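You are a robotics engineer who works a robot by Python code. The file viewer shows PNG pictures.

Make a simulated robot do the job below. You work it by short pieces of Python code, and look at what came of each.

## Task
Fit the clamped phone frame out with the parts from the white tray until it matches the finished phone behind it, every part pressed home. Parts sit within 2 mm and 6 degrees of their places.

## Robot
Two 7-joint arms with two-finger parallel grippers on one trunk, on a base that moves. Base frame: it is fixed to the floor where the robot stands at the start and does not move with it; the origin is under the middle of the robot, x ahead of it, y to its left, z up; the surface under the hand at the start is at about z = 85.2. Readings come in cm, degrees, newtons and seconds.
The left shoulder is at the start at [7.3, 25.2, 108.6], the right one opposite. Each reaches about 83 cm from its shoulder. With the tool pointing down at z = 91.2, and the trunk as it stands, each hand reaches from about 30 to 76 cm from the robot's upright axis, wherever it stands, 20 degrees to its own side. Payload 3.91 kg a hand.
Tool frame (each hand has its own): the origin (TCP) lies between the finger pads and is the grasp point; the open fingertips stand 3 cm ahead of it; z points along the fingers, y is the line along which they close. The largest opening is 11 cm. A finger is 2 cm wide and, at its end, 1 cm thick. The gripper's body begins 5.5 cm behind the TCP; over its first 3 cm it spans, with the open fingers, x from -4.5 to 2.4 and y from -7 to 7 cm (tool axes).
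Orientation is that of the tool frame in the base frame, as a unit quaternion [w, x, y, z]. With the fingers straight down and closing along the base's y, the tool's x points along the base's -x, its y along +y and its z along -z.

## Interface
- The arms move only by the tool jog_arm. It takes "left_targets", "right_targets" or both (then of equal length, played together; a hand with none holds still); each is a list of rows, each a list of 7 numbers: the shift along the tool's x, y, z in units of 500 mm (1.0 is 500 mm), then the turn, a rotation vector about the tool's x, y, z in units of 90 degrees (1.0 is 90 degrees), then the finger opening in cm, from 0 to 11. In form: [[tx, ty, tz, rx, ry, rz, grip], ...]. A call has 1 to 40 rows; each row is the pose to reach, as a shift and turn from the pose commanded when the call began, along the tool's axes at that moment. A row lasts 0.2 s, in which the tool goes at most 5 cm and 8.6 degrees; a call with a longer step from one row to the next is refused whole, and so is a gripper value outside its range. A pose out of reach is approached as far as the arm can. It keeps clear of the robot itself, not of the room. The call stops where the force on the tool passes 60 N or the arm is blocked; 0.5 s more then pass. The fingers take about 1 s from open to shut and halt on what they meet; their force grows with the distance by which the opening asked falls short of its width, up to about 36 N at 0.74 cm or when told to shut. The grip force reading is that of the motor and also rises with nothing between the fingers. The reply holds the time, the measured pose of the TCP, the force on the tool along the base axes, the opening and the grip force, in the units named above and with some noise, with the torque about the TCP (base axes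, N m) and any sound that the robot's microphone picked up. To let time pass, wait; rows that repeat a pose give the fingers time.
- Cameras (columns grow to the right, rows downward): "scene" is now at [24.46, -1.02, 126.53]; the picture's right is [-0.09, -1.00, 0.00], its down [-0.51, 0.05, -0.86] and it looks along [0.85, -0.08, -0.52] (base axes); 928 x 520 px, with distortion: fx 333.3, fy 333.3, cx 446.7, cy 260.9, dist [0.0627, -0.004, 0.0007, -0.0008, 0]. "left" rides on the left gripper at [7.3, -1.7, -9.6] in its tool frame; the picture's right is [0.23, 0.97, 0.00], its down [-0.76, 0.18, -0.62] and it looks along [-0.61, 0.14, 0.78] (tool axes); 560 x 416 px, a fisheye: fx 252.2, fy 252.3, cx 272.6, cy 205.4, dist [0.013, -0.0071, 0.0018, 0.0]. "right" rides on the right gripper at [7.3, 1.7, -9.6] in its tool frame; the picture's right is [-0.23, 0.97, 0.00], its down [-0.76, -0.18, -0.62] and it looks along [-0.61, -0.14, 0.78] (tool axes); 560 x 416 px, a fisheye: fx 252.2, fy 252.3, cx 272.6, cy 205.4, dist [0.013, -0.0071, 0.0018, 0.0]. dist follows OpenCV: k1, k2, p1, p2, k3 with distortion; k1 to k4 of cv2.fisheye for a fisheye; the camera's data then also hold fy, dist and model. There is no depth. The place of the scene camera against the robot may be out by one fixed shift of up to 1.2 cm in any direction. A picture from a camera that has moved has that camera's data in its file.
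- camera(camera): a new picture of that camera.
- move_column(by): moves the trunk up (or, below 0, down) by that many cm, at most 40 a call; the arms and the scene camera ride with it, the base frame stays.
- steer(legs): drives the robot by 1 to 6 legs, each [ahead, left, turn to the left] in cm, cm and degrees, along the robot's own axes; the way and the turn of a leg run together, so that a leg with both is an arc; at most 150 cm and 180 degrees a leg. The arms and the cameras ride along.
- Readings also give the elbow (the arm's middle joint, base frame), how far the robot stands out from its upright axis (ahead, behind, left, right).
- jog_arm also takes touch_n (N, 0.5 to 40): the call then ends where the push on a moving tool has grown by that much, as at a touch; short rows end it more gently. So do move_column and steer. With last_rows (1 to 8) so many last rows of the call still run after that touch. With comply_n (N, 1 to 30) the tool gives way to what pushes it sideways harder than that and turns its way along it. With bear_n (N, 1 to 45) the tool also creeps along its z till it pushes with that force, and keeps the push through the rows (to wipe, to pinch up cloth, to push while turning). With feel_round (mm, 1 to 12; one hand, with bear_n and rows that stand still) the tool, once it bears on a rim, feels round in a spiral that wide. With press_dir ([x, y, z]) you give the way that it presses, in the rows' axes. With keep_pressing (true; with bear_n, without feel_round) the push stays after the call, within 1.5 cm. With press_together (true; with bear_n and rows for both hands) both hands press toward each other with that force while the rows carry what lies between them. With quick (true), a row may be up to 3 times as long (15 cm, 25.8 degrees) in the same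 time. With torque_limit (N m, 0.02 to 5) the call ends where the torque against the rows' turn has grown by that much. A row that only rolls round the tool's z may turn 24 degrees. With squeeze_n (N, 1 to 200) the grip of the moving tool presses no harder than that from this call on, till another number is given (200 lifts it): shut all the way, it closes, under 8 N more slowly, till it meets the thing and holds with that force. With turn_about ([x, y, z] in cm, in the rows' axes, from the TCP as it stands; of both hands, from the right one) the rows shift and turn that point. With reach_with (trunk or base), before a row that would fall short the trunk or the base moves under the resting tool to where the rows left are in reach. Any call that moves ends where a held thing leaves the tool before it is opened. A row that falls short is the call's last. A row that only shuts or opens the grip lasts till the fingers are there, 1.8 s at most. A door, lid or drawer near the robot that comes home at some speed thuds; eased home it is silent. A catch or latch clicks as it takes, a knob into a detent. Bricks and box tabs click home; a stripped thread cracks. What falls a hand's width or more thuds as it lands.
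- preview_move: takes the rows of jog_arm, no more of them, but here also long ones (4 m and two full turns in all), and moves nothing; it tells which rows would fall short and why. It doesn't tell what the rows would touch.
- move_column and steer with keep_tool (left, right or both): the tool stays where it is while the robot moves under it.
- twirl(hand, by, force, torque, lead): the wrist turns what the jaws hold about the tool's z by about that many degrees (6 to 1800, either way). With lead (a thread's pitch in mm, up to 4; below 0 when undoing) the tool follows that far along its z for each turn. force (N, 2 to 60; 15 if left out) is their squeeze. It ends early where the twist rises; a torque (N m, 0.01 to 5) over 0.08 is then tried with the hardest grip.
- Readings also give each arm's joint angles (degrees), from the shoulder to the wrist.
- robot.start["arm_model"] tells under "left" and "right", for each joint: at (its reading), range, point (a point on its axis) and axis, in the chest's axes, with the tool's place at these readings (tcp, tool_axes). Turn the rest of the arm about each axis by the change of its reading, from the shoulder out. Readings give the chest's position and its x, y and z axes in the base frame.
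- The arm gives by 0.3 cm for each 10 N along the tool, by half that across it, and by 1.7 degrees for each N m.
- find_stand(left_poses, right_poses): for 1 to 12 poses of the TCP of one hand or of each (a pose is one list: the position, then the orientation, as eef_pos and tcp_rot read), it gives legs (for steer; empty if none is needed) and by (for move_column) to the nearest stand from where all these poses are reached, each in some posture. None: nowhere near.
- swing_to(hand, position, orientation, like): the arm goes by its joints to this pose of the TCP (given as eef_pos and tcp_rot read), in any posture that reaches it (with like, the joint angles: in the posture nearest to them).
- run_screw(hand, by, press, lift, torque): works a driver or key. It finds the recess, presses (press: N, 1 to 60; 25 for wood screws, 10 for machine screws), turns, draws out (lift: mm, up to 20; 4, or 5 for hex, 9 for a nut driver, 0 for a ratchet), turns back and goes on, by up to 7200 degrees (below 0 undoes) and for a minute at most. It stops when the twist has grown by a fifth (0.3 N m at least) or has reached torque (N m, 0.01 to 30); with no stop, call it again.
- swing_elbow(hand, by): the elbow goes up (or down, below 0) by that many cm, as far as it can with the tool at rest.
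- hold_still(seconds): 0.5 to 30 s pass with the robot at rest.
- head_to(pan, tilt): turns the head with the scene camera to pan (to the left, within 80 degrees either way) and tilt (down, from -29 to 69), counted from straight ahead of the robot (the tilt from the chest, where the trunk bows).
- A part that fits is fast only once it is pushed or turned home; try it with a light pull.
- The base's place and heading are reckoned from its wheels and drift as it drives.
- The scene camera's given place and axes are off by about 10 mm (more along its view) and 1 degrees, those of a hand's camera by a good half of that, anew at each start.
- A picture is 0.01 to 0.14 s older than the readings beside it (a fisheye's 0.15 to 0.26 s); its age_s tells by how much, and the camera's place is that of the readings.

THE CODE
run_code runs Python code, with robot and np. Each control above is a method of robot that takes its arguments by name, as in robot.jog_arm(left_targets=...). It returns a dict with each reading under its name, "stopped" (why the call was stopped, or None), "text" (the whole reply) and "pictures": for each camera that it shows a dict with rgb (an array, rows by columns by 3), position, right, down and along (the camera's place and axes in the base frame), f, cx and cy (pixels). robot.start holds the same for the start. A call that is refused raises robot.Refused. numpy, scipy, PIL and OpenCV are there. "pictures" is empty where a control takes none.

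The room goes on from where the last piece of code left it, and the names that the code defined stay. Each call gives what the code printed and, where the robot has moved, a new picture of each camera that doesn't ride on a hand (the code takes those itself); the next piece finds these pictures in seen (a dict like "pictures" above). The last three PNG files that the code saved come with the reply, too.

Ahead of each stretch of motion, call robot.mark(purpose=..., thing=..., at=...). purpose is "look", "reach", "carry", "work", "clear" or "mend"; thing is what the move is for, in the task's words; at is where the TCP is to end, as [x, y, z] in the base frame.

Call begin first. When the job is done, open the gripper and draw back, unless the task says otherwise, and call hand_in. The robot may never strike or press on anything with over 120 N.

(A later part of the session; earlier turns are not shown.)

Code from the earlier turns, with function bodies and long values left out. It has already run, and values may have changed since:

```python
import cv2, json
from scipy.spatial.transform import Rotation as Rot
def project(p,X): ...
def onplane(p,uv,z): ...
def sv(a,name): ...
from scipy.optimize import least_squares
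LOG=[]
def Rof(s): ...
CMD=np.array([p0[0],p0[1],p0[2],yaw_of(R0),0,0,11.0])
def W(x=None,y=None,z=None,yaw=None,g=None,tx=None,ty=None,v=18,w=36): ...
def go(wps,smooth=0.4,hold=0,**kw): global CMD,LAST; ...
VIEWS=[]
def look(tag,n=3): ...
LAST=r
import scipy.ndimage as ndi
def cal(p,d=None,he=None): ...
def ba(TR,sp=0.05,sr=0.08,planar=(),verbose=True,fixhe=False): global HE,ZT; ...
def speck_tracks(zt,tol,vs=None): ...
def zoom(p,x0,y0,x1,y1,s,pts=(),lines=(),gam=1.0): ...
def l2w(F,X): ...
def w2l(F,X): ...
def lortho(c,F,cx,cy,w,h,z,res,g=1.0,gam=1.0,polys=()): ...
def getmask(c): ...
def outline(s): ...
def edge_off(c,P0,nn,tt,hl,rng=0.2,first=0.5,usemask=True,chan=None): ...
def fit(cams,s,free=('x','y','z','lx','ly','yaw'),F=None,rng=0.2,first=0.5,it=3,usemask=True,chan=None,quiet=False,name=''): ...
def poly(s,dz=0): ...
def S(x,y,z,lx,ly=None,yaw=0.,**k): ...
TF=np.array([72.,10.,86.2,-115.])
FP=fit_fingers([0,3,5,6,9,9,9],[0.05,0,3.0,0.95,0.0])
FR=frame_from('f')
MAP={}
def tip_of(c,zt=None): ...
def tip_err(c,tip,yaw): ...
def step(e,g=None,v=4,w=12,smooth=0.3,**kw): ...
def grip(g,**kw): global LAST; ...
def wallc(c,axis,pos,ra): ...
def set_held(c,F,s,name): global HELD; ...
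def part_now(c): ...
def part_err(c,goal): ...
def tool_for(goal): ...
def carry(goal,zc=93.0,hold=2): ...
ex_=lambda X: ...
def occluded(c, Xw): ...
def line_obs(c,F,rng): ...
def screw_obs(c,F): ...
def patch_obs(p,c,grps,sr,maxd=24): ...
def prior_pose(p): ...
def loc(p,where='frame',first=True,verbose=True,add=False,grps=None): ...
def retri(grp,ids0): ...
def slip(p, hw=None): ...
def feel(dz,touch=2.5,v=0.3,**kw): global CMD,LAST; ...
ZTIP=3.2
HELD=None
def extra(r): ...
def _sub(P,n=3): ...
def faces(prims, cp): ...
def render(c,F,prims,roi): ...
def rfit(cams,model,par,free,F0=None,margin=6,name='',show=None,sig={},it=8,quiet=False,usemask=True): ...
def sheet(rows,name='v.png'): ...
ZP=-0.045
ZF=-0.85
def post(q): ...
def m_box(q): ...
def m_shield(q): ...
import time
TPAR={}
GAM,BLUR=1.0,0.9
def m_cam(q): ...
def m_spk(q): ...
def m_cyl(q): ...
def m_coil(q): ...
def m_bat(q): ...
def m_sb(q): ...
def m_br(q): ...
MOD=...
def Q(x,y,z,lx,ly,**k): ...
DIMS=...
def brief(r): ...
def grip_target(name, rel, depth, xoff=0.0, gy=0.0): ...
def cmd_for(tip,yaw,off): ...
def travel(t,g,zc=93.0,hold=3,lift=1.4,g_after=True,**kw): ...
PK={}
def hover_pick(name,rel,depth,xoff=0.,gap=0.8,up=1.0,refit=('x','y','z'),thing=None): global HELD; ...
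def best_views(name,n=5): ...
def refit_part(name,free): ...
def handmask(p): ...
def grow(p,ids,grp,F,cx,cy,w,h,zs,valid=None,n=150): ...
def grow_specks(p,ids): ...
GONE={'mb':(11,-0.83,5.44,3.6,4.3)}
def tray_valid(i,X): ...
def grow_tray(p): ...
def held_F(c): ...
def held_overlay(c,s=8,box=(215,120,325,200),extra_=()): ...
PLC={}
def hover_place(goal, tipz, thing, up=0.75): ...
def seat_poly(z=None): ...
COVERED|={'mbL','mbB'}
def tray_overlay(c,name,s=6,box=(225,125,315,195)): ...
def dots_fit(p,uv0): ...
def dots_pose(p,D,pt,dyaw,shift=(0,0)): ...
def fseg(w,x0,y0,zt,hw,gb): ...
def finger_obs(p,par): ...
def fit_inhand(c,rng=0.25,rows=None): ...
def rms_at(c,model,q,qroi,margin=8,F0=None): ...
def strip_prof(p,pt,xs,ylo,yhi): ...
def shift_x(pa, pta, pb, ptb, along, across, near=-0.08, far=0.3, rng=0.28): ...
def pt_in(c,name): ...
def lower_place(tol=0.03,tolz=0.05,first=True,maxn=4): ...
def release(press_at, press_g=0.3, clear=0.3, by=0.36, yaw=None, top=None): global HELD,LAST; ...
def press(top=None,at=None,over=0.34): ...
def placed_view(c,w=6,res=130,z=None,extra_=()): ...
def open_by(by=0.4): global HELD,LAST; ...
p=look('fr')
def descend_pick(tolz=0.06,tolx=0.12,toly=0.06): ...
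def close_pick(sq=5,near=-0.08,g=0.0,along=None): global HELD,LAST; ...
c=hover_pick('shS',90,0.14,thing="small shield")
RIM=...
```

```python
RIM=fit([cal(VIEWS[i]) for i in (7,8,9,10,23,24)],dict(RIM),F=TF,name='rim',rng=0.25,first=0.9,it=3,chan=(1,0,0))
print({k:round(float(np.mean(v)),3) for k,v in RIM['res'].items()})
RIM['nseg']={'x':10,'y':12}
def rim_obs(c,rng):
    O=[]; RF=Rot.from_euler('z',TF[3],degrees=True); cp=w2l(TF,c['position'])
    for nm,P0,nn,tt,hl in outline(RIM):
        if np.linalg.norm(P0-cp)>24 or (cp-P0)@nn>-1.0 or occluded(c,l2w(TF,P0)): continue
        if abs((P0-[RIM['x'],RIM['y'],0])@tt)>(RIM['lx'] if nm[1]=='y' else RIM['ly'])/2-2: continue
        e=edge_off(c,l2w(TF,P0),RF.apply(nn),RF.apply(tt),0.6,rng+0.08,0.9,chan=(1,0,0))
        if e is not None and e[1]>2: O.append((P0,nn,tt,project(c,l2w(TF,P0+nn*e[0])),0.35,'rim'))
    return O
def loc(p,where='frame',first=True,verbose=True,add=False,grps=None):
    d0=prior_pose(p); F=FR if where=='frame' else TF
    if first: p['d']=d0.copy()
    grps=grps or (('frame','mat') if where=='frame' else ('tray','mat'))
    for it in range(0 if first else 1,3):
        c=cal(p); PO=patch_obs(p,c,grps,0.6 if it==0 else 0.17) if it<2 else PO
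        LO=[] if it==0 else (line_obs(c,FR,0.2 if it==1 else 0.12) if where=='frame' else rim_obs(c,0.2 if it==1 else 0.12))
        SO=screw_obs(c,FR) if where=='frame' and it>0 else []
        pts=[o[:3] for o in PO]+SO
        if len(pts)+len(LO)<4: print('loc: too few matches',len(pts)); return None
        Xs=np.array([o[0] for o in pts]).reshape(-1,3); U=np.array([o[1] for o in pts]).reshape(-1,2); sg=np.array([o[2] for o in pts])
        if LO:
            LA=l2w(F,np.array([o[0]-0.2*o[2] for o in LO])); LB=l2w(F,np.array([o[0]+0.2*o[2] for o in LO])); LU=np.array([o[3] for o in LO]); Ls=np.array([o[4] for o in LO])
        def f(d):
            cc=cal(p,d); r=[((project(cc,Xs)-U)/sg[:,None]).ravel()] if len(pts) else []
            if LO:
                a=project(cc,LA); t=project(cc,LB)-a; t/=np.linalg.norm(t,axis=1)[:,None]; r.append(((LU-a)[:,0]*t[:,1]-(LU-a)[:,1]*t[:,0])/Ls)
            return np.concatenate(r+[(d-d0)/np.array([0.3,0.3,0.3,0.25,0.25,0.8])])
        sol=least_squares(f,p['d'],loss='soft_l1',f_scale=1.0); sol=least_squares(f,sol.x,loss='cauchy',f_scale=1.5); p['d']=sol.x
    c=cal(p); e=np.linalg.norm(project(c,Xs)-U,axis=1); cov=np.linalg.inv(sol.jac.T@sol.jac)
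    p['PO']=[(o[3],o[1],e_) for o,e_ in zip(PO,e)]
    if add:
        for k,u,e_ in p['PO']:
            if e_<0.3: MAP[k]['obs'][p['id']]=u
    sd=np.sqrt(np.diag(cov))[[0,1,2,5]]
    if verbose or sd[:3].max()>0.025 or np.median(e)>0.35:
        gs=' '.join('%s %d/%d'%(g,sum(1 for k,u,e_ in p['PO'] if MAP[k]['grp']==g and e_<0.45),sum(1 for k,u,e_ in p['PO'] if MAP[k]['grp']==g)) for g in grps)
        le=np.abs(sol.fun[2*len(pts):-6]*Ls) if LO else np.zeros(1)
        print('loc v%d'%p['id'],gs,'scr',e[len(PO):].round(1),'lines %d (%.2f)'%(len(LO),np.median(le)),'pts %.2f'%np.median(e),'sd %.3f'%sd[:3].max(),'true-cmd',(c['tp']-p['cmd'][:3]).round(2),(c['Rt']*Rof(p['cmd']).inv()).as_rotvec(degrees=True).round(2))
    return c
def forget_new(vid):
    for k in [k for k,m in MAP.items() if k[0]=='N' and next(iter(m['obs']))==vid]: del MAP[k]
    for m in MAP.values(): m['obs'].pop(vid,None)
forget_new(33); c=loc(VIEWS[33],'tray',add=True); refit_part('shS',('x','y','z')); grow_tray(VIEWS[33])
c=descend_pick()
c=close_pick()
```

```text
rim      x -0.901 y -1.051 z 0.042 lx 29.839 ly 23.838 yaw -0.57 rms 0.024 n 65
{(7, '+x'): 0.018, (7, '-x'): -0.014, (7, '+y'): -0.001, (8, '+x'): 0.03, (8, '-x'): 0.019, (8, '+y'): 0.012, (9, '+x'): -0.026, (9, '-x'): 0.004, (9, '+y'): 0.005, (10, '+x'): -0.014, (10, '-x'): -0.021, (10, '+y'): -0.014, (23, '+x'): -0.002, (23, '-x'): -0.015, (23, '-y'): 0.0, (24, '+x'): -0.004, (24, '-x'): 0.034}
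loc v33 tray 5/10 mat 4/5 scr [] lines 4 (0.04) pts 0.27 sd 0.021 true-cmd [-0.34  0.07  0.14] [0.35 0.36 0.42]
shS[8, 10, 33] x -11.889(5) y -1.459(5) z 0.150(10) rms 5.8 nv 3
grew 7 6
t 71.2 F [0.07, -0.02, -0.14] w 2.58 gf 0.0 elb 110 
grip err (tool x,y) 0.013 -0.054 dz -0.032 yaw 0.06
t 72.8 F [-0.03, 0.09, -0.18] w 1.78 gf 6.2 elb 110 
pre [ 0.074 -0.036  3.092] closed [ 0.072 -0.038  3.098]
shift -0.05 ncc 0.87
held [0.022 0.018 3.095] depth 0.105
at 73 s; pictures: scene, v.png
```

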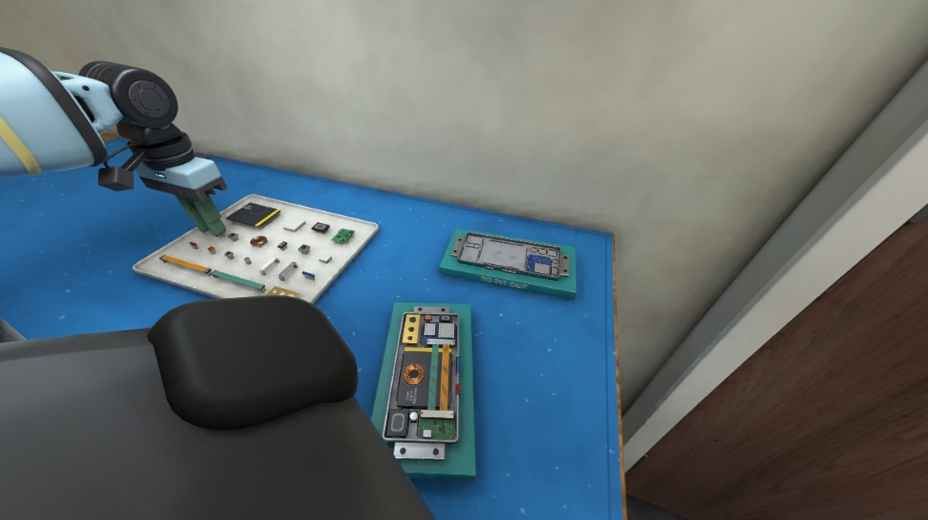

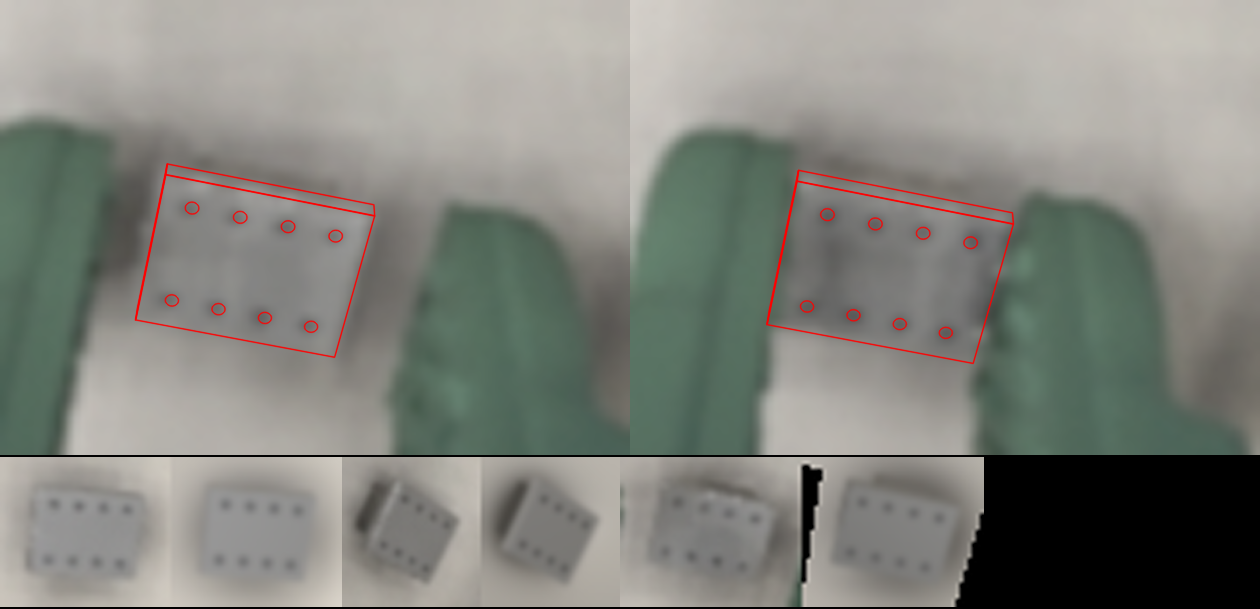

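```python
HELD['pt']=np.array([0.047,0.018,3.05])
for k,m in MAP.items():
    d=np.abs(w2l(FR,m['X'])[:2]-[5.26,-2.135])
    if m['grp']=='frame' and d[0]<1.1+0.5 and d[1]<1.0+0.5: m['dead']=True
c=hover_place([5.36,0.005,0.16,0],0.08,"small shield"); slip(VIEWS[-1],0.5)
PLC['stage']=0.1
c=lower_place()
sv(held_overlay(c,8,extra_=[seat_poly(-0.03)]),'v.png')
```

```text
t 77.5 F [-0.06, 0.39, 0.02] w 1.78 gf 6.5 elb 106 
release top z 0.23, drop 0.07
loc v36 frame 10/12 mat 10/10 scr [0.4 0.5 0.4] lines 41 (0.11) pts 0.15 sd 0.012 true-cmd [-0.03  0.14 -0.05] [-0.1  -0.11 -0.12]
part at [ 5.364 -0.016  0.979 -0.116] err [-0.004  0.021 -0.749  0.116] tip z 0.829 tilt [ 0.053 -0.142]
slip [ 0.008 -0.003 -0.   ] ncc 0.88
t 79.0 F [-0.19, 0.1, 0.09] w 1.78 gf 6.2 elb 106 
   off [-0.026  0.075  0.086 -0.11 ] tip z 0.166
t 80.1 F [-0.12, 0.05, -0.22] w 1.78 gf 6.0 elb 106 
   off [ 0.007 -0.024 -0.014  0.376] tip z 0.066
at 80 s; pictures: scene, v.png
```

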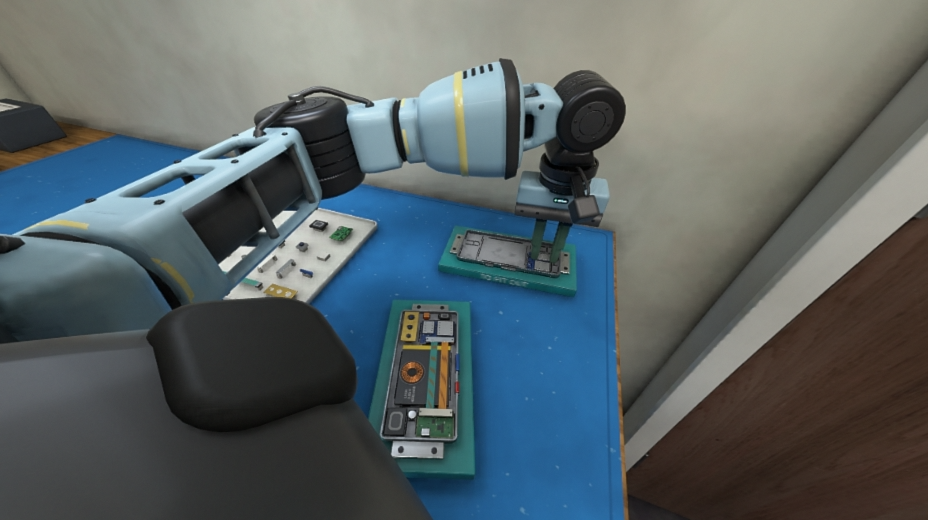

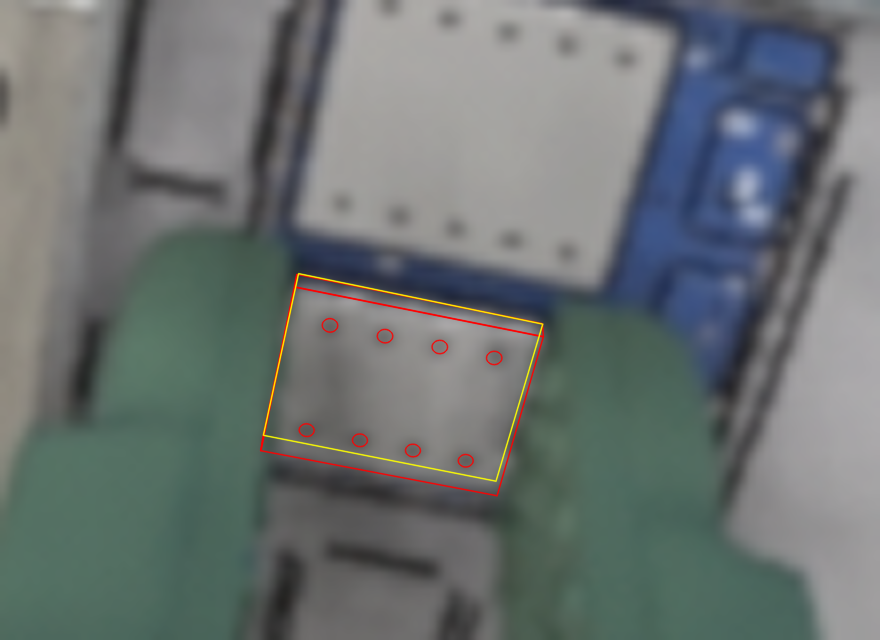

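```python
def press_held(over=0.28):
    c=cal(VIEWS[-1]); now=part_now(c); r=go([W(z=CMD[2]-(now[2]-PLC['goal'][2])-over,v=0.6)],smooth=0.2,hold=2)
    p=look('fr'); c=loc(p,verbose=False); print('pressed: part',part_now(c),'tip z %.3f'%w2l(FR,tip_of(c))[2],'HEARD',r.get('heard')); slip(p,min(0.5,max(0.25,HELD['ac']/2-0.15))); return r
r=press_held()
```

```text
t 81.4 F [-0.07, 0.19, 6.22] w 1.78 gf 6.5 elb 106 
pressed: part [ 5.371 -0.016  0.14   0.377] tip z -0.010 HEARD None
slip [ 0.008 -0.004 -0.   ] ncc 0.89
at 81 s; pictures: scene
```

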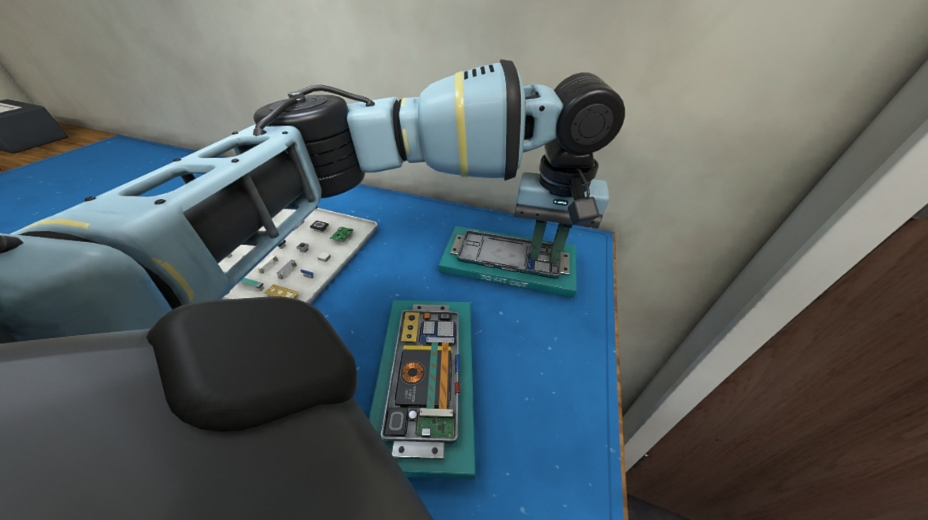

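```python
def release(press_at,press_g=0.3,clear=0.3,by=0.36,yaw=None,top=None,peek=False):
    global HELD,LAST
    c=cal(VIEWS[-1]); H=HELD; ztop=max(part_now(c)[2]+0.1,top or -9); tip=w2l(FR,tip_of(c)); pa=VIEWS[-1]
    w=LAST['left_width']; r=robot.jog_arm(left_targets=[[0,0,0,0,0,0,float(w+by)]]*(3 if peek else 1),squeeze_n=200); LAST=r; LOG.append(r); CMD[6]=w+by; brief(r)
    PLC['s']=H['s']; PLC['name']=H['name']
    if peek:
        p=look('fr'); c=loc(p,verbose=False); dx,sc=shift_x(pa,H['pt'],p,H['pt'],H['al'],H['ac'],far=-0.05,rng=0.4); tip2=w2l(FR,tip_of(c))
        print('after opening: picture shift %.2f (= drop %.2f) ncc %.2f'%(dx,dx*12.7/7.4,sc),'tip moved',tip2-tip); tip=tip2; PLC['peek']=p['id']
    HELD=None
    d=Rot.from_euler('z',FR[3],degrees=True).apply(np.r_[np.array(press_at)-tip[:2],0]); dz=ztop+clear-tip[2]
    t=CMD[:3]+d; robot.mark(purpose="work",thing=PLC['thing'],at=[float(t[0]),float(t[1]),float(CMD[2]+PLC['goal'][2]-tip[2])])
    z1=CMD[2]+dz
    go([W(z=z1,v=2.5),W(z=z1+0.05,v=0.1),W(t[0],t[1],yaw=yaw,g=press_g,v=4)],smooth=0.2,hold=2)
    p=look('fr'); c=loc(p,verbose=False); print('tip',w2l(FR,tip_of(c))); return c
step([0,0,0.24,0],v=1.2,hold=2); p=look('fr'); c=loc(p,verbose=False); print(part_now(c))
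c=release([5.36,0.05],peek=True)
sv(np.hstack([lortho(cal(VIEWS[PLC['peek']]),FR,5.36,0,5,4,0.16,130,polys=[seat_poly()],gam=0.8),placed_view(c,5)]),'v.png')
```

```text
t 82.5 F [0.33, 0.0, 2.59] w 1.78 gf 5.8 elb 106 
[ 5.372 -0.015  0.145  0.367]
t 83.3 F [0.15, -0.44, 2.39] w 2.15 gf 0.1 elb 106 
after opening: picture shift -0.05 (= drop -0.09) ncc 0.98 tip moved [ 0.022 -0.039  0.   ]
t 85.4 F [-0.25, 0.05, -0.37] w 0.32 gf 0.0 elb 107 
tip [5.357 0.033 0.565]
at 85 s; pictures: scene, v.png
```

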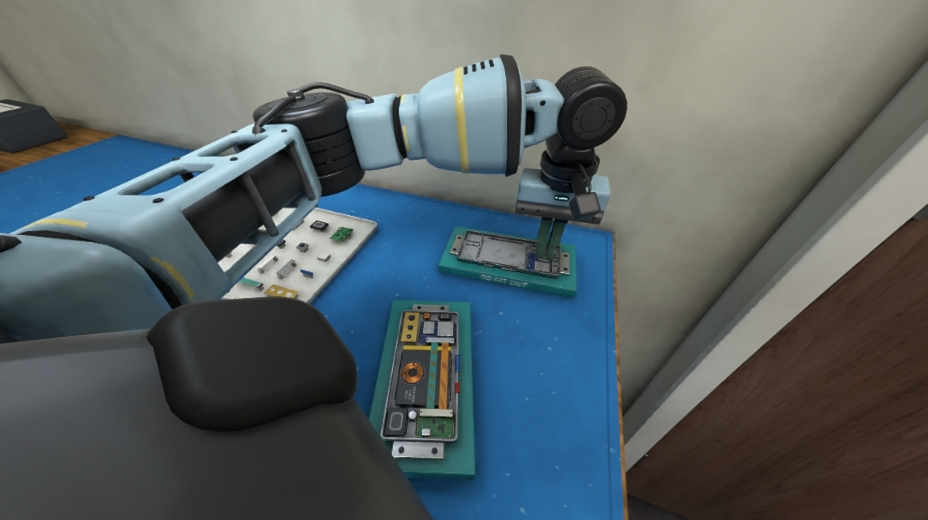

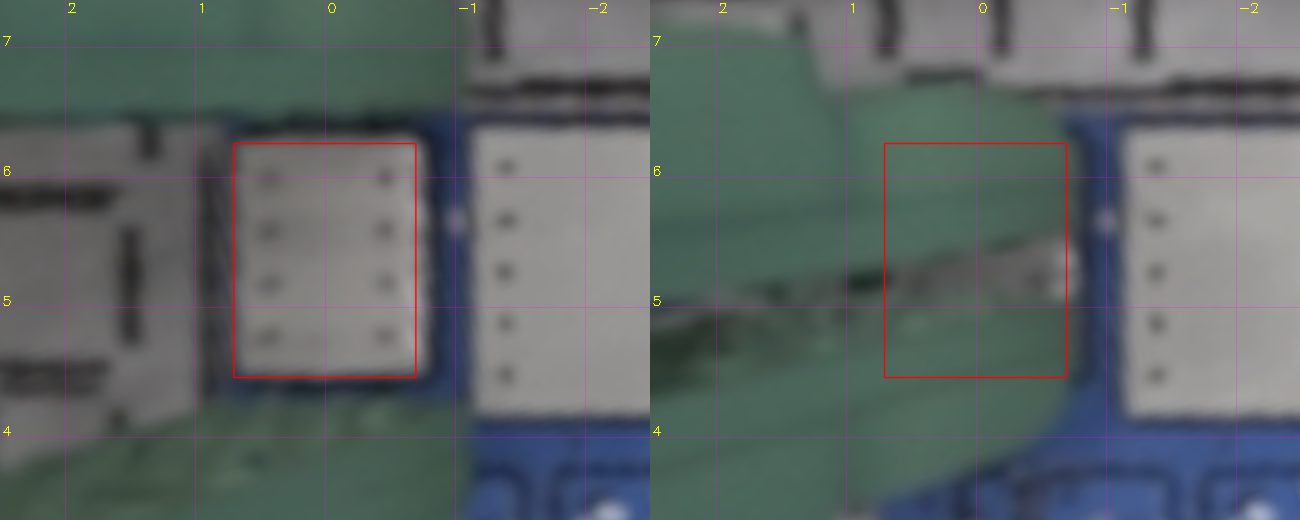

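```python
r=press()
```

```text
t 87.1 F [2.63, -0.36, 5.87] w 0.32 gf 0.1 elb 106 ['heard: snap']
pressed: tip [5.335 0.121 0.117] M [0.04, -0.08, -0.03] HEARD snap
at 87 s; pictures: scene
```

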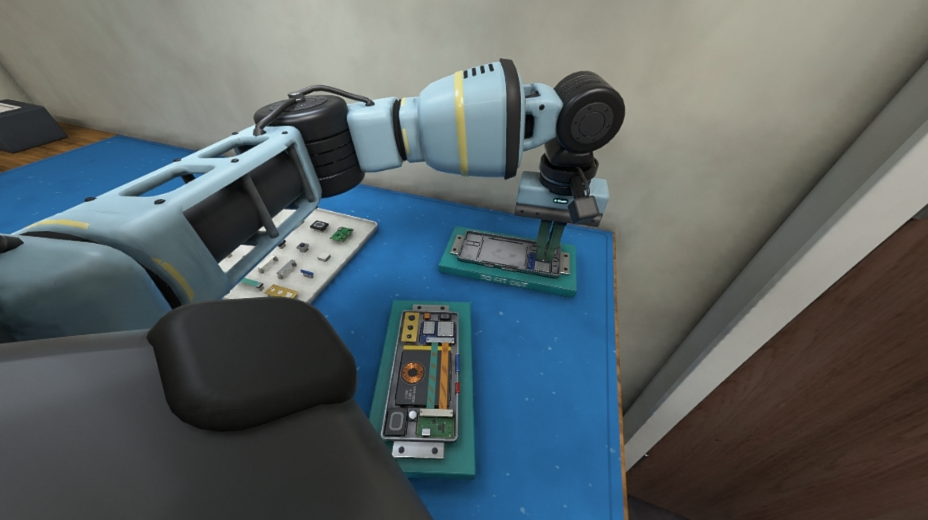

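```python
def cover_map(cx,cy,lx,ly,ribs=()):
    for k,m in MAP.items():
        d=np.abs(w2l(FR,m['X'])[:2]-[cx,cy])
        if m['grp']=='frame' and d[0]<lx/2+0.5 and d[1]<ly/2+0.5: m['dead']=True
    COVERED.update(ribs); FILLED.append((len(VIEWS),cx,cy,lx,ly))
FILLED=[(21,4.756,-1.16,3.6,4.3),(32,5.26,-2.135,2.2,2.0)]
cover_map(5.36,0,1.8,1.4)
TPAR['orange'].update(z=0.35,lx=0.68,ly=0.68,px=0.4,py=0.4)
c=hover_pick('orange',0,0.16,xoff=-0.5,thing="orange cube",refit=('x','y','z','lx','ly')); grow_tray(VIEWS[-1])
sheet([zoom(VIEWS[-1],100,0,460,230,3,gam=0.9)]+PK['rows'])
```

```text
t 91.8 F [0.11, 0.35, -0.09] w 1.48 gf 0.1 elb 110 
loc v44 tray 2/3 mat 0/1 scr [] lines 7 (0.05) pts 0.84 sd 0.040 true-cmd [-0.35  0.08 -0.04] [0.09 0.05 0.49]
orange[8, 10, 33, 44] x -8.120(6) y -5.478(6) z 0.417(11) lx 0.653(12) ly 0.644(11) rms 9.6 nv 4
grew 4 6
at 92 s; pictures: scene, v.png
```

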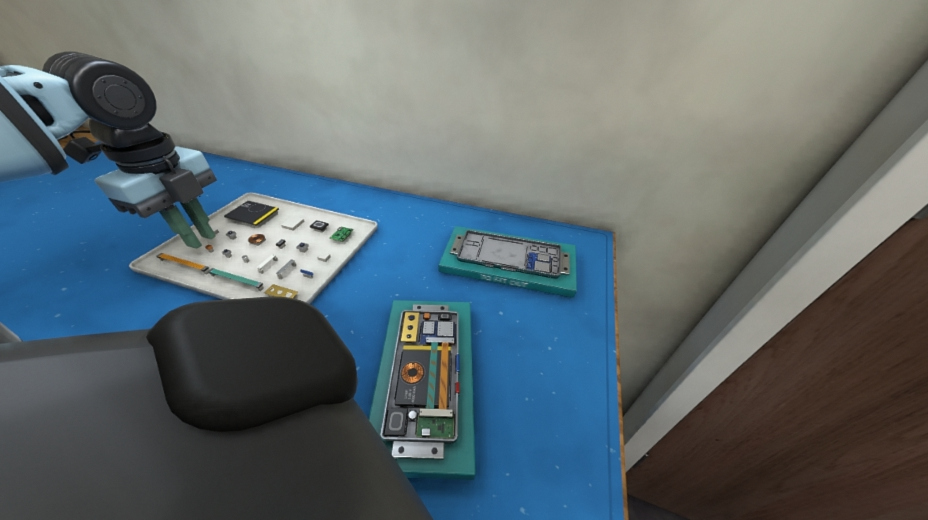

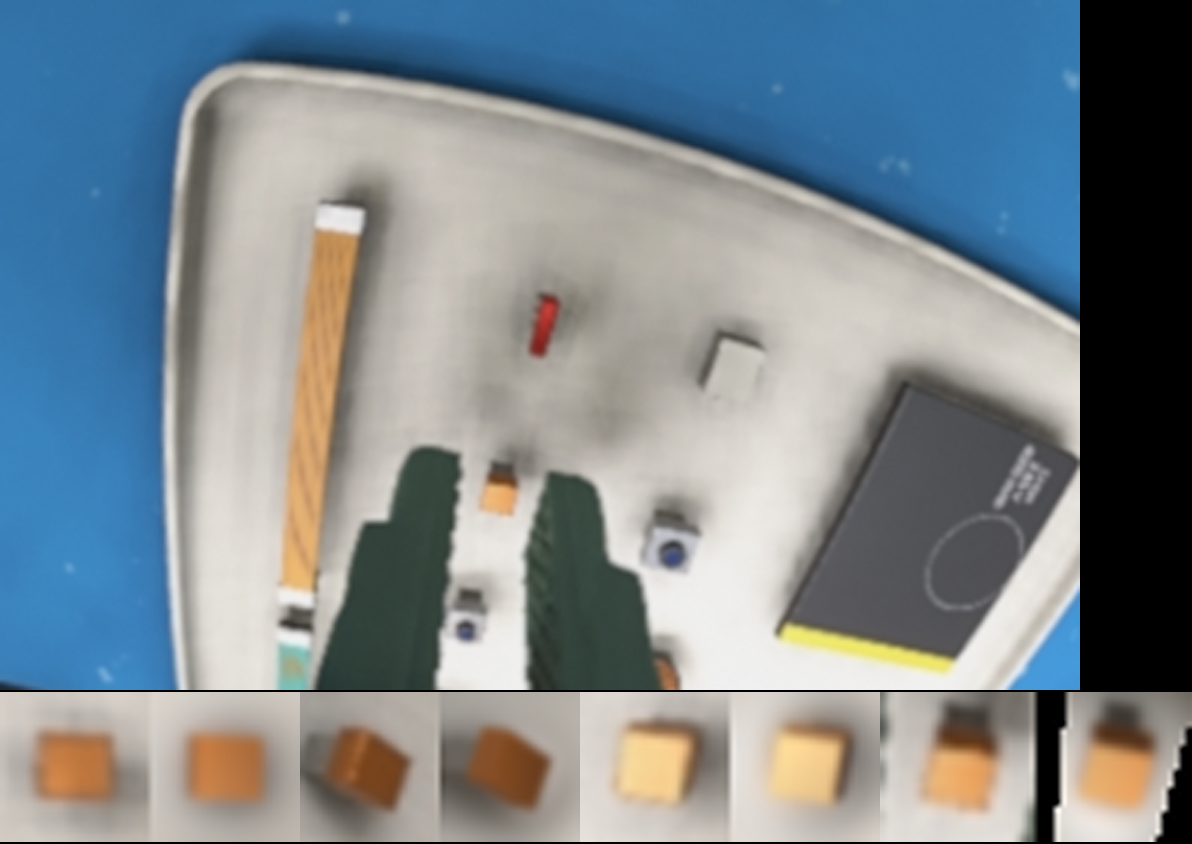

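```python
forget_new(44); rows=[]
def m_flex(q):
    L=[('b',s*(q['lx']/2-q['cl']/2),0,ZF,ZP,q['px'],q['py'],'post%d'%s) for s in (1,-1)]+[('b',s*(q['lx']/2-q['cl']/2),0,ZP,q['z']-0.02,q['cl'],q['cw'],'con%d'%s) for s in (1,-1)]
    return L+[('b',0,0,q['z']-q['t'],q['z'],q['lx']-2*q['cl'],q['ly'],'p')]+[('b',s*(q['lx']/2-q['cl']/2),0,q['z'],q['z'],q['cl'],q['cw'],'cap%d'%s) for s in (1,-1)]
def m_cover(q):
    return [('b',0,0,ZP,q['z'],q['lx'],q['ly'],'p')]+[('c',x,0,q['z'],q['z'],d,'hole') for x,d in ((q['h1'],q['d1']),(q['h2'],q['d2']),(q['h3'],q['d3']))]
MOD.update(teal=m_flex,orflex=m_flex,cover=m_cover)
DIMS.update(bat=(7.2,5.75),sb=(2.6,3.7),blue=(2.2,0.3),red=(1.2,0.3),brG=(0.73,3.45),brW=(0.73,3.45),teal=(9.4,0.82),orflex=(9.4,0.82),cover=(4.5,1.86))
jobs=dict(bat=(Q(-9.3,5.0,0.37,7.2,5.75,sw=0.58,px=5,py=4),('x','y','z','lx','ly'),(8,9,10,33,44)),
 sb=(Q(9.62,5.3,0.08,2.55,3.65,ux=-0.95,uy=1.1,uz=0.32,px=1.9,py=2.8),('x','y','z','lx','ly','ux','uy'),(7,9,10,23)),
 blue=(Q(10.35,-5.13,0.40,2.2,0.3,px=1.6,py=0.2),('x','y','z','lx','ly'),(7,8,23,24)),red=(Q(-11.97,-5.45,0.40,1.2,0.3,px=0.9,py=0.2),('x','y','z','lx','ly'),(8,9,33,34)),
 brG=(Q(6.6,-5.25,0.40,0.73,3.45,pd=1.55,px=0.5,py=0.3,lw=0.3,t=0.08,dy=1.55),('x','y','z','lx','ly'),(7,8,23,24)),brW=(Q(3.05,-5.28,0.40,0.73,3.45,pd=1.55,px=0.5,py=0.3,lw=0.3,t=0.08,dy=1.55),('x','y','z','lx','ly'),(7,8,23,24)),
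 orflex=(Q(-8.85,-9.6,0.35,9.4,0.82,cl=0.5,cw=0.85,t=0.06,px=0.35,py=0.6),('x','y','z','lx','ly','cl'),(7,23,33,34,44)),
 teal=(Q(1.1,-9.7,0.35,9.4,0.82,cl=0.5,cw=0.85,t=0.06,px=0.35,py=0.6),('x','y','z','lx','ly','cl'),(7,23,24,33,44)))
for k,(q,fr,ids) in jobs.items(): TPAR[k]=rfit([cal(VIEWS[i]) for i in ids],MOD[k],q,fr,name=k,show=rows,sig=dict(z=0.05))
sheet([r[:,:1800] for r in rows])
```

```text
bat    x -9.317(2) y 5.008(2) z 0.325(3) lx 7.156(3) ly 5.733(4) rms 14.6 nv 4
sb     x 9.586(3) y 5.255(5) z 0.213(6) lx 2.495(5) ly 3.474(7) ux -0.875(8) uy 1.046(9) rms 13.7 nv 4
blue   x 10.281(4) y -5.093(2) z 0.454(12) lx 2.134(7) ly 0.247(5) rms 7.7 nv 4
red    x -11.907(5) y -5.442(3) z 0.357(14) lx 1.134(10) ly 0.272(7) rms 6.5 nv 4
brG    x 6.605(2) y -5.271(3) z 0.421(5) lx 0.679(6) ly 3.266(7) rms 7.2 nv 4
brW    x 3.025(2) y -5.249(3) z 0.399(5) lx 0.725(4) ly 3.348(7) rms 8.2 nv 4
orflex x -8.795(2) y -9.597(1) z 0.315(3) lx 9.406(3) ly 0.733(3) cl 0.536(3) rms 12.0 nv 5
teal   x 1.105(5) y -9.557(3) z 0.549(6) lx 9.468(7) ly 0.824(8) cl 0.591(10) rms 20.1 nv 4
at 92 s; pictures: v.png
```

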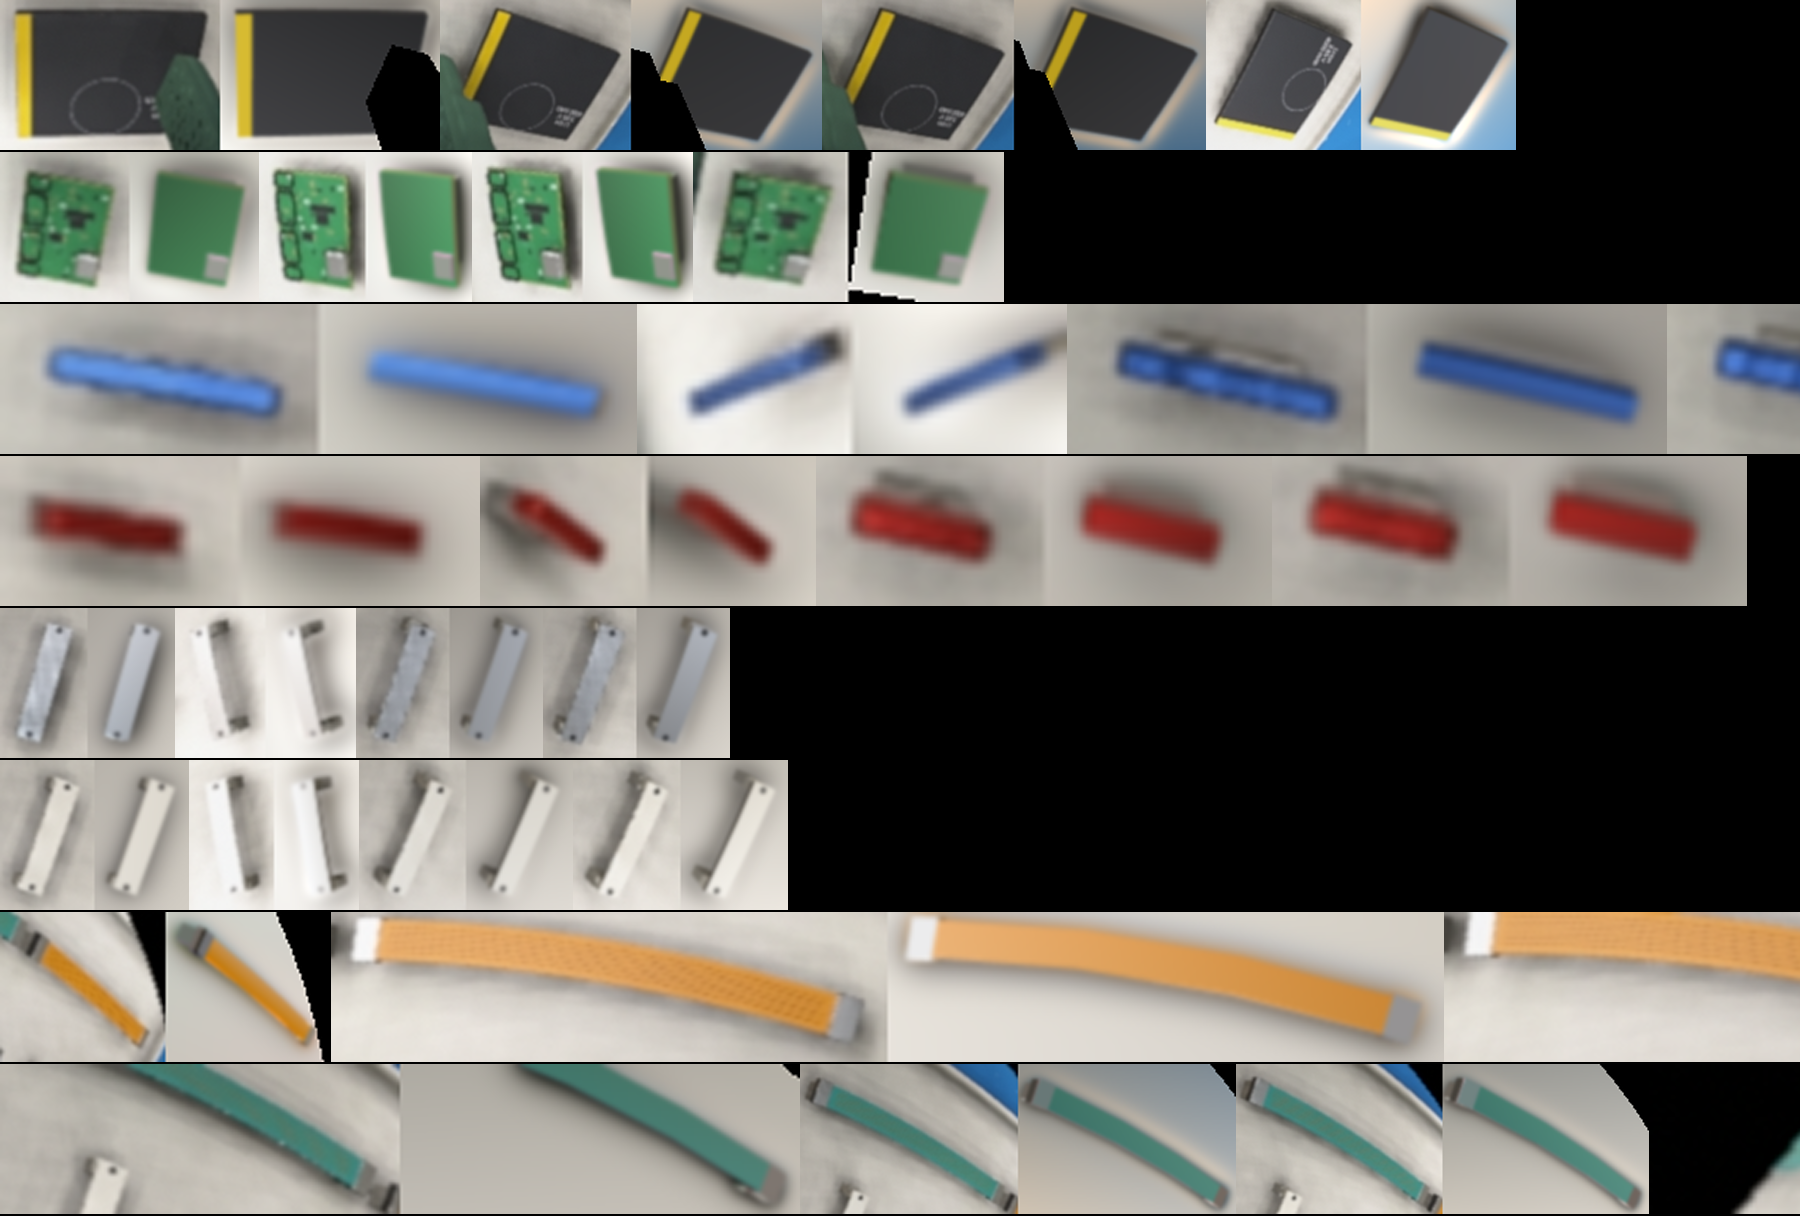

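```python
import inspect
def _sub(P,n=None):
    P=np.asarray(P,float); Q_=np.roll(P,-1,0); n=int(np.clip(np.linalg.norm(Q_-P,axis=1).max()/0.7,2,14))
    return np.concatenate([P+(Q_-P)*t for t in np.arange(n)/n],1).reshape(-1,3)
def rfit(cams,model,par,free,F0=None,margin=6,name='',show=None,sig={},it=8,quiet=False,usemask=True,minvis=0.45):
    F0=TF if F0 is None else F0; par=dict(par)
    def getF(q): return np.r_[l2w(F0,[q['x'],q['y'],0]),F0[3]+q['yaw']]
    data=[]
    for c in cams:
        P=np.concatenate([_sub(P) if len(P)==4 else np.array(P,float) for _,P in faces(model(par),np.zeros(3))]); uv=project(c,l2w(getF(par),P))
        x0,y0=np.floor(uv.min(0)).astype(int)-margin; x1,y1=np.ceil(uv.max(0)).astype(int)+margin; full=(x1-x0)*(y1-y0)
        x0=max(x0,0); y0=max(y0,0); x1=min(x1,560); y1=min(y1,416)
        if x1-x0<10 or y1-y0<10: continue
        band=ndi.distance_transform_edt(sum(render(c,getF(par),model(par),(x0,y0,x1,y1)).values())+np.zeros((y1-y0,x1-x0))<0.5)<=margin
        m=(getmask(c)[y0:y1,x0:x1]>0 if usemask else True)&band
        if m.sum()/max(1,band.sum())*(x1-x0)*(y1-y0)/full<minvis: continue
        data.append((c,(x0,y0,x1,y1),m,c['rgb'][y0:y1,x0:x1].astype(float)))
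    if not data: return None
    def one(q,d,full=False):
        c,roi,m,I=d; L=render(c,getF(q),model(q),roi); sil=np.clip(sum(L.values()),0,1); h,w=sil.shape
        yy,xx=np.mgrid[0:h,0:w]; xx=(xx-w/2)/w; yy=(yy-h/2)/h; bl=lambda a,s=BLUR: cv2.GaussianBlur(a,(0,0),s,borderType=cv2.BORDER_REPLICATE)
        bg=1-sil; B=[bl(bg)]+[bl(bg)*t for t in (xx,yy)]
        for s_ in (3.,7.):
            sh=bl(sil,s_); B+=[bl((bg*sh).astype(np.float32))*t for t in (1,xx,yy)]
        big=max(L,key=lambda k:L[k].sum()); B+=[bl(L[big])*xx,bl(L[big])*yy]
        nb=len(B); B+=[bl(L[k]) for k in L]
        A=np.stack([b[m] for b in B],1); Y=I[m]; mu=np.zeros((A.shape[1],3)); mu[nb:]=Y.mean(0)*0.7
        lam=np.r_[1e-4,[1e-3]*2,[1e-2]*6,[3e-2]*2,[0.02]*(A.shape[1]-nb)]
        co=mu+np.linalg.solve(A.T@A+np.diag(lam),A.T@(Y-A@mu))
        if full: return np.stack(B,-1)@co
        return (A@co-Y).ravel()
    x0_=np.array([par[k] for k in free],float); st=np.array([0.25 if k=='yaw' else 0.015 for k in free]); sg=np.array([sig.get(k,3. if k=='yaw' else 0.3) for k in free])
    def res(x): q=dict(par); q.update(zip(free,x)); return np.concatenate([one(q,d) for d in data])
    x=x0_.copy()
    for n in range(it):
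        r=res(x); sc=max(3,2*np.median(np.abs(r))); w=1/np.sqrt(1+(r/(3*sc))**2)/(sc*4)
        J=np.stack([(res(x+np.eye(len(x))[k]*st[k])-res(x-np.eye(len(x))[k]*st[k]))/(2*st[k]) for k in range(len(x))],1)*w[:,None]
        H=J.T@J+np.diag(1/sg**2); dx=-np.linalg.solve(H,J.T@(r*w)+(x-x0_)/sg**2); dx*=min(1,6/np.abs(dx/st).max()); x+=dx
        if np.abs(dx/st).max()<0.15: break
    par.update(zip(free,map(float,x))); sd=np.sqrt(np.diag(np.linalg.inv(H))); par['rms']=float(np.sqrt(np.mean(res(x)**2))); par['sd']=sd
    if not quiet: print('%-6s'%name,' '.join('%s %.3f(%d)'%(k,par[k],s_*1000) for k,s_ in zip(free,sd)),'rms %.1f'%par['rms'],'nv',len(data))
    if show is not None:
        row=[]
        for d in data[-4:]:
            a=np.clip(np.hstack([d[3],one(par,d,True)*d[2][...,None]]),0,255); k=min(130/a.shape[0],440/a.shape[1])
            a=cv2.resize(a.astype(np.uint8),None,fx=k,fy=k,interpolation=cv2.INTER_CUBIC)[:130]; row.append(np.pad(a,((0,130-a.shape[0]),(0,2),(0,0))))
        show.append(np.hstack(row))
    return par
LANDM=['shL','shS','cam1','cam2','cam3','spk','ear','orange','coil','red','blue','brG','brW','bat']
def part_obs(c,names=None):
    O=[]
    for k in names or LANDM:
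        if k in GONE and c['id']>=GONE[k][0]: continue
        q=TPAR[k]; X=l2w(TF,[q['x'],q['y'],q['z']]); v=X-c['position']
        if np.linalg.norm(v)>21 or -v[2]/np.linalg.norm(v)<0.66: continue
        q2=rfit([c],MOD[k],q,('x','y'),quiet=True,it=4,minvis=0.8)
        if q2 is None or q2['sd'].max()>0.03: continue
        O.append((X,project(c,l2w(TF,[q2['x'],q2['y'],q2['z']])),0.3,k))
    return O
from scipy.optimize._numdiff import approx_derivative, group_columns
def tray_ba(ids):
    global ZTT
    cams={i:cal(VIEWS[i]) for i in ids}; tracks={}; X0={}; zpr={}
    for k,m in MAP.items():
        t={i:u for i,u in m['obs'].items() if i in ids}
        if m['grp']=='tray' and len(t)>=2: tracks[k]=(t,0.25); X0[k]=m['X']
    Ts=speck_tracks(ZT,0.22,[VIEWS[i] for i in ids])
    for k,t in Ts.items(): tracks['S'+k]=(t,0.2); X0['S'+k]=np.mean([onplane(cams[i],u,ZT)[0] for i,u in t.items()],0)
    PO={}
    for i in ids:
        for X,u,s,k in part_obs(cams[i]): PO.setdefault('@'+k,{})[i]=u; X0['@'+k]=X
    for k,t in PO.items():
        if len(t)>=2: tracks[k]=(t,0.3)
    RO={i:rim_obs(cams[i],0.2) for i in ids}; keys=list(tracks); nv=len(ids); d0={i:prior_pose(VIEWS[i]) for i in ids}
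    ob={i:([n for n,k in enumerate(keys) if i in tracks[k][0]]) for i in ids}
    U={i:np.array([tracks[keys[n]][0][i] for n in ob[i]]) for i in ids}; SG={i:np.array([tracks[keys[n]][1] for n in ob[i]]) for i in ids}
    isS=np.array([k[0]=='S' for k in keys]); isP=np.array([k[0]=='@' for k in keys]); Xi=np.array([X0[k] for k in keys])
    x0=np.r_[ZT,np.zeros(6),np.concatenate([VIEWS[i]['d'] for i in ids]),Xi.ravel()]; o=7+6*nv
    def f(x):
        X=x[o:].reshape(-1,3); r=[]; dr=x[1:7]
        for n,i in enumerate(ids):
            d=x[7+6*n:13+6*n]; c=cal(VIEWS[i],d); r.append(((project(c,X[ob[i]])-U[i])/SG[i][:,None]).ravel())
            if RO[i]:
                P0=np.array([a[0]+a[1]*(dr[3] if abs(a[1][0])>0.5 else dr[4])/2 for a in RO[i]]); tt=np.array([a[2] for a in RO[i]]); cen=np.array([RIM['x'],RIM['y'],0]); Rr=Rot.from_euler('z',dr[5],degrees=True)
                a=project(c,l2w(TF,Rr.apply(P0-0.2*tt-cen)+cen+dr[:3])); t=project(c,l2w(TF,Rr.apply(P0+0.2*tt-cen)+cen+dr[:3]))-a; t/=np.linalg.norm(t,axis=1)[:,None]; e=np.array([a_[3] for a_ in RO[i]])-a
                r.append((e[:,0]*t[:,1]-e[:,1]*t[:,0])/0.35)
        n1=sum(map(len,r))
        r.append(np.concatenate([(x[7+6*n:13+6*n]-d0[i])/np.array([0.12,0.12,0.1,0.2,0.2,0.5]) for n,i in enumerate(ids)]))
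        r.append(np.where(isS,(X[:,2]-x[0])/0.005,(X[:,2]-Xi[:,2])/np.where(isP,0.15,0.3))); r.append(dr/0.3); r.append([(x[0]-ZT)/0.01])
        f.n1=n1; return np.concatenate(r)
    x=x0.copy()
    for it in range(6):
        res=f(x); J=approx_derivative(f,x,method='2-point',abs_step=1e-5) if it in (0,2) else J
        w=np.ones(len(res)); w[:f.n1]=1/np.sqrt(1+(res[:f.n1]/1.5)**2); Jw=J*w[:,None]
        x=x-np.linalg.solve(Jw.T@Jw+1e-6*np.eye(len(x)),Jw.T@(res*w))
    res=f(x); print('median res',np.median(np.abs(res[:f.n1])).round(2),'rim change',x[1:7],'ZT',x[0].round(3))
    for n,i in enumerate(ids):
        print(' v',i,len(ob[i]),len(RO[i]),'moved',(x[7+6*n:13+6*n]-VIEWS[i]['d']).round(2)); VIEWS[i]['d']=x[7+6*n:13+6*n].copy()
    for k,v in zip(('x','y','z','lx','ly','yaw'),x[1:7]): RIM[k]+=v
    X=x[o:].reshape(-1,3)
    for k in [k for k,m in MAP.items() if m['grp']=='matT' or (m['grp']=='tray' and k not in tracks)]: del MAP[k]
    for k,Xk in zip(keys,X):
        t=tracks[k][0]; e={i:np.linalg.norm(project(cal(VIEWS[i]),Xk)-u) for i,u in t.items()}
        if k[0]=='@':
            l=w2l(TF,Xk); print('  ',k,l,'was z %.3f'%TPAR[k[1:]]['z'],len(t),'max e %.2f'%max(e.values()))
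            q=TPAR[k[1:]]; q['x'],q['y']=np.mean([w2l(TF,onplane(cal(VIEWS[i]),u,TF[2]+q['z'])[0])[:2] for i,u in t.items()],0); continue
        good={i:u for i,u in t.items() if e[i]<0.35}
        if k[0]=='S':
            if len(good)>=2: MAP[k]=dict(X=Xk,obs=good,grp='matT')
        elif len(good)>=2: MAP[k]['X']=Xk; MAP[k]['obs']=good
        else: del MAP[k]
t0=time.time(); TV=[7,8,9,10,23,24,33,34,44]; tray_ba(TV); print(time.time()-t0)
```

```text
median res 0.19 rim change [-0.002  0.138 -0.029  0.051  0.071 -0.074] ZT 85.036
 v 7 72 7 moved [ 0.08 -0.07  0.    0.02 -0.11 -0.16]
 v 8 69 12 moved [ 0.16 -0.05 -0.03 -0.11  0.02 -0.24]
 v 9 87 13 moved [ 0.12 -0.06  0.01 -0.04  0.01 -0.17]
 v 10 71 13 moved [ 0.12 -0.07  0.01 -0.02 -0.04 -0.18]
 v 23 42 5 moved [ 0.07 -0.07 -0.01  0.08 -0.11 -0.09]
 v 24 21 3 moved [ 0.06 -0.07 -0.02  0.05 -0.14 -0.07]
 v 33 41 4 moved [ 0.17 -0.05 -0.04 -0.27 -0.27 -0.28]
 v 34 28 4 moved [ 0.18 -0.05 -0.03 -0.31 -0.27 -0.28]
 v 44 9 7 moved [ 0.15  0.02  0.01 -0.03 -0.01 -0.24]
   @shL [10.065 -0.515  0.179] was z 0.156 5 max e 0.53
   @cam1 [5.691 0.025 0.407] was z 0.423 4 max e 0.12
   @cam3 [-4.539 -5.349  0.361] was z 0.342 4 max e 0.41
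   @ear [ 1.702 -0.431  0.368] was z 0.372 6 max e 0.16
   @coil [-3.087 -0.682  0.03 ] was z 0.017 6 max e 0.22
   @blue [10.304 -4.994  0.407] was z 0.454 3 max e 0.23
   @brG [ 6.615 -5.164  0.41 ] was z 0.421 4 max e 0.20
   @brW [ 3.012 -5.134  0.367] was z 0.399 6 max e 0.44
   @shS [-11.861  -1.294   0.205] was z 0.150 5 max e 0.75
   @cam2 [-7.697 -1.332  0.413] was z 0.395 5 max e 0.28
   @orange [-8.156 -5.318  0.41 ] was z 0.417 6 max e 0.45
   @red [-11.935  -5.277   0.401] was z 0.357 6 max e 0.43
   @bat [-9.321  5.181  0.305] was z 0.325 4 max e 0.35
8.858730792999268
at 92 s; pictures: none, as the robot has not moved
```

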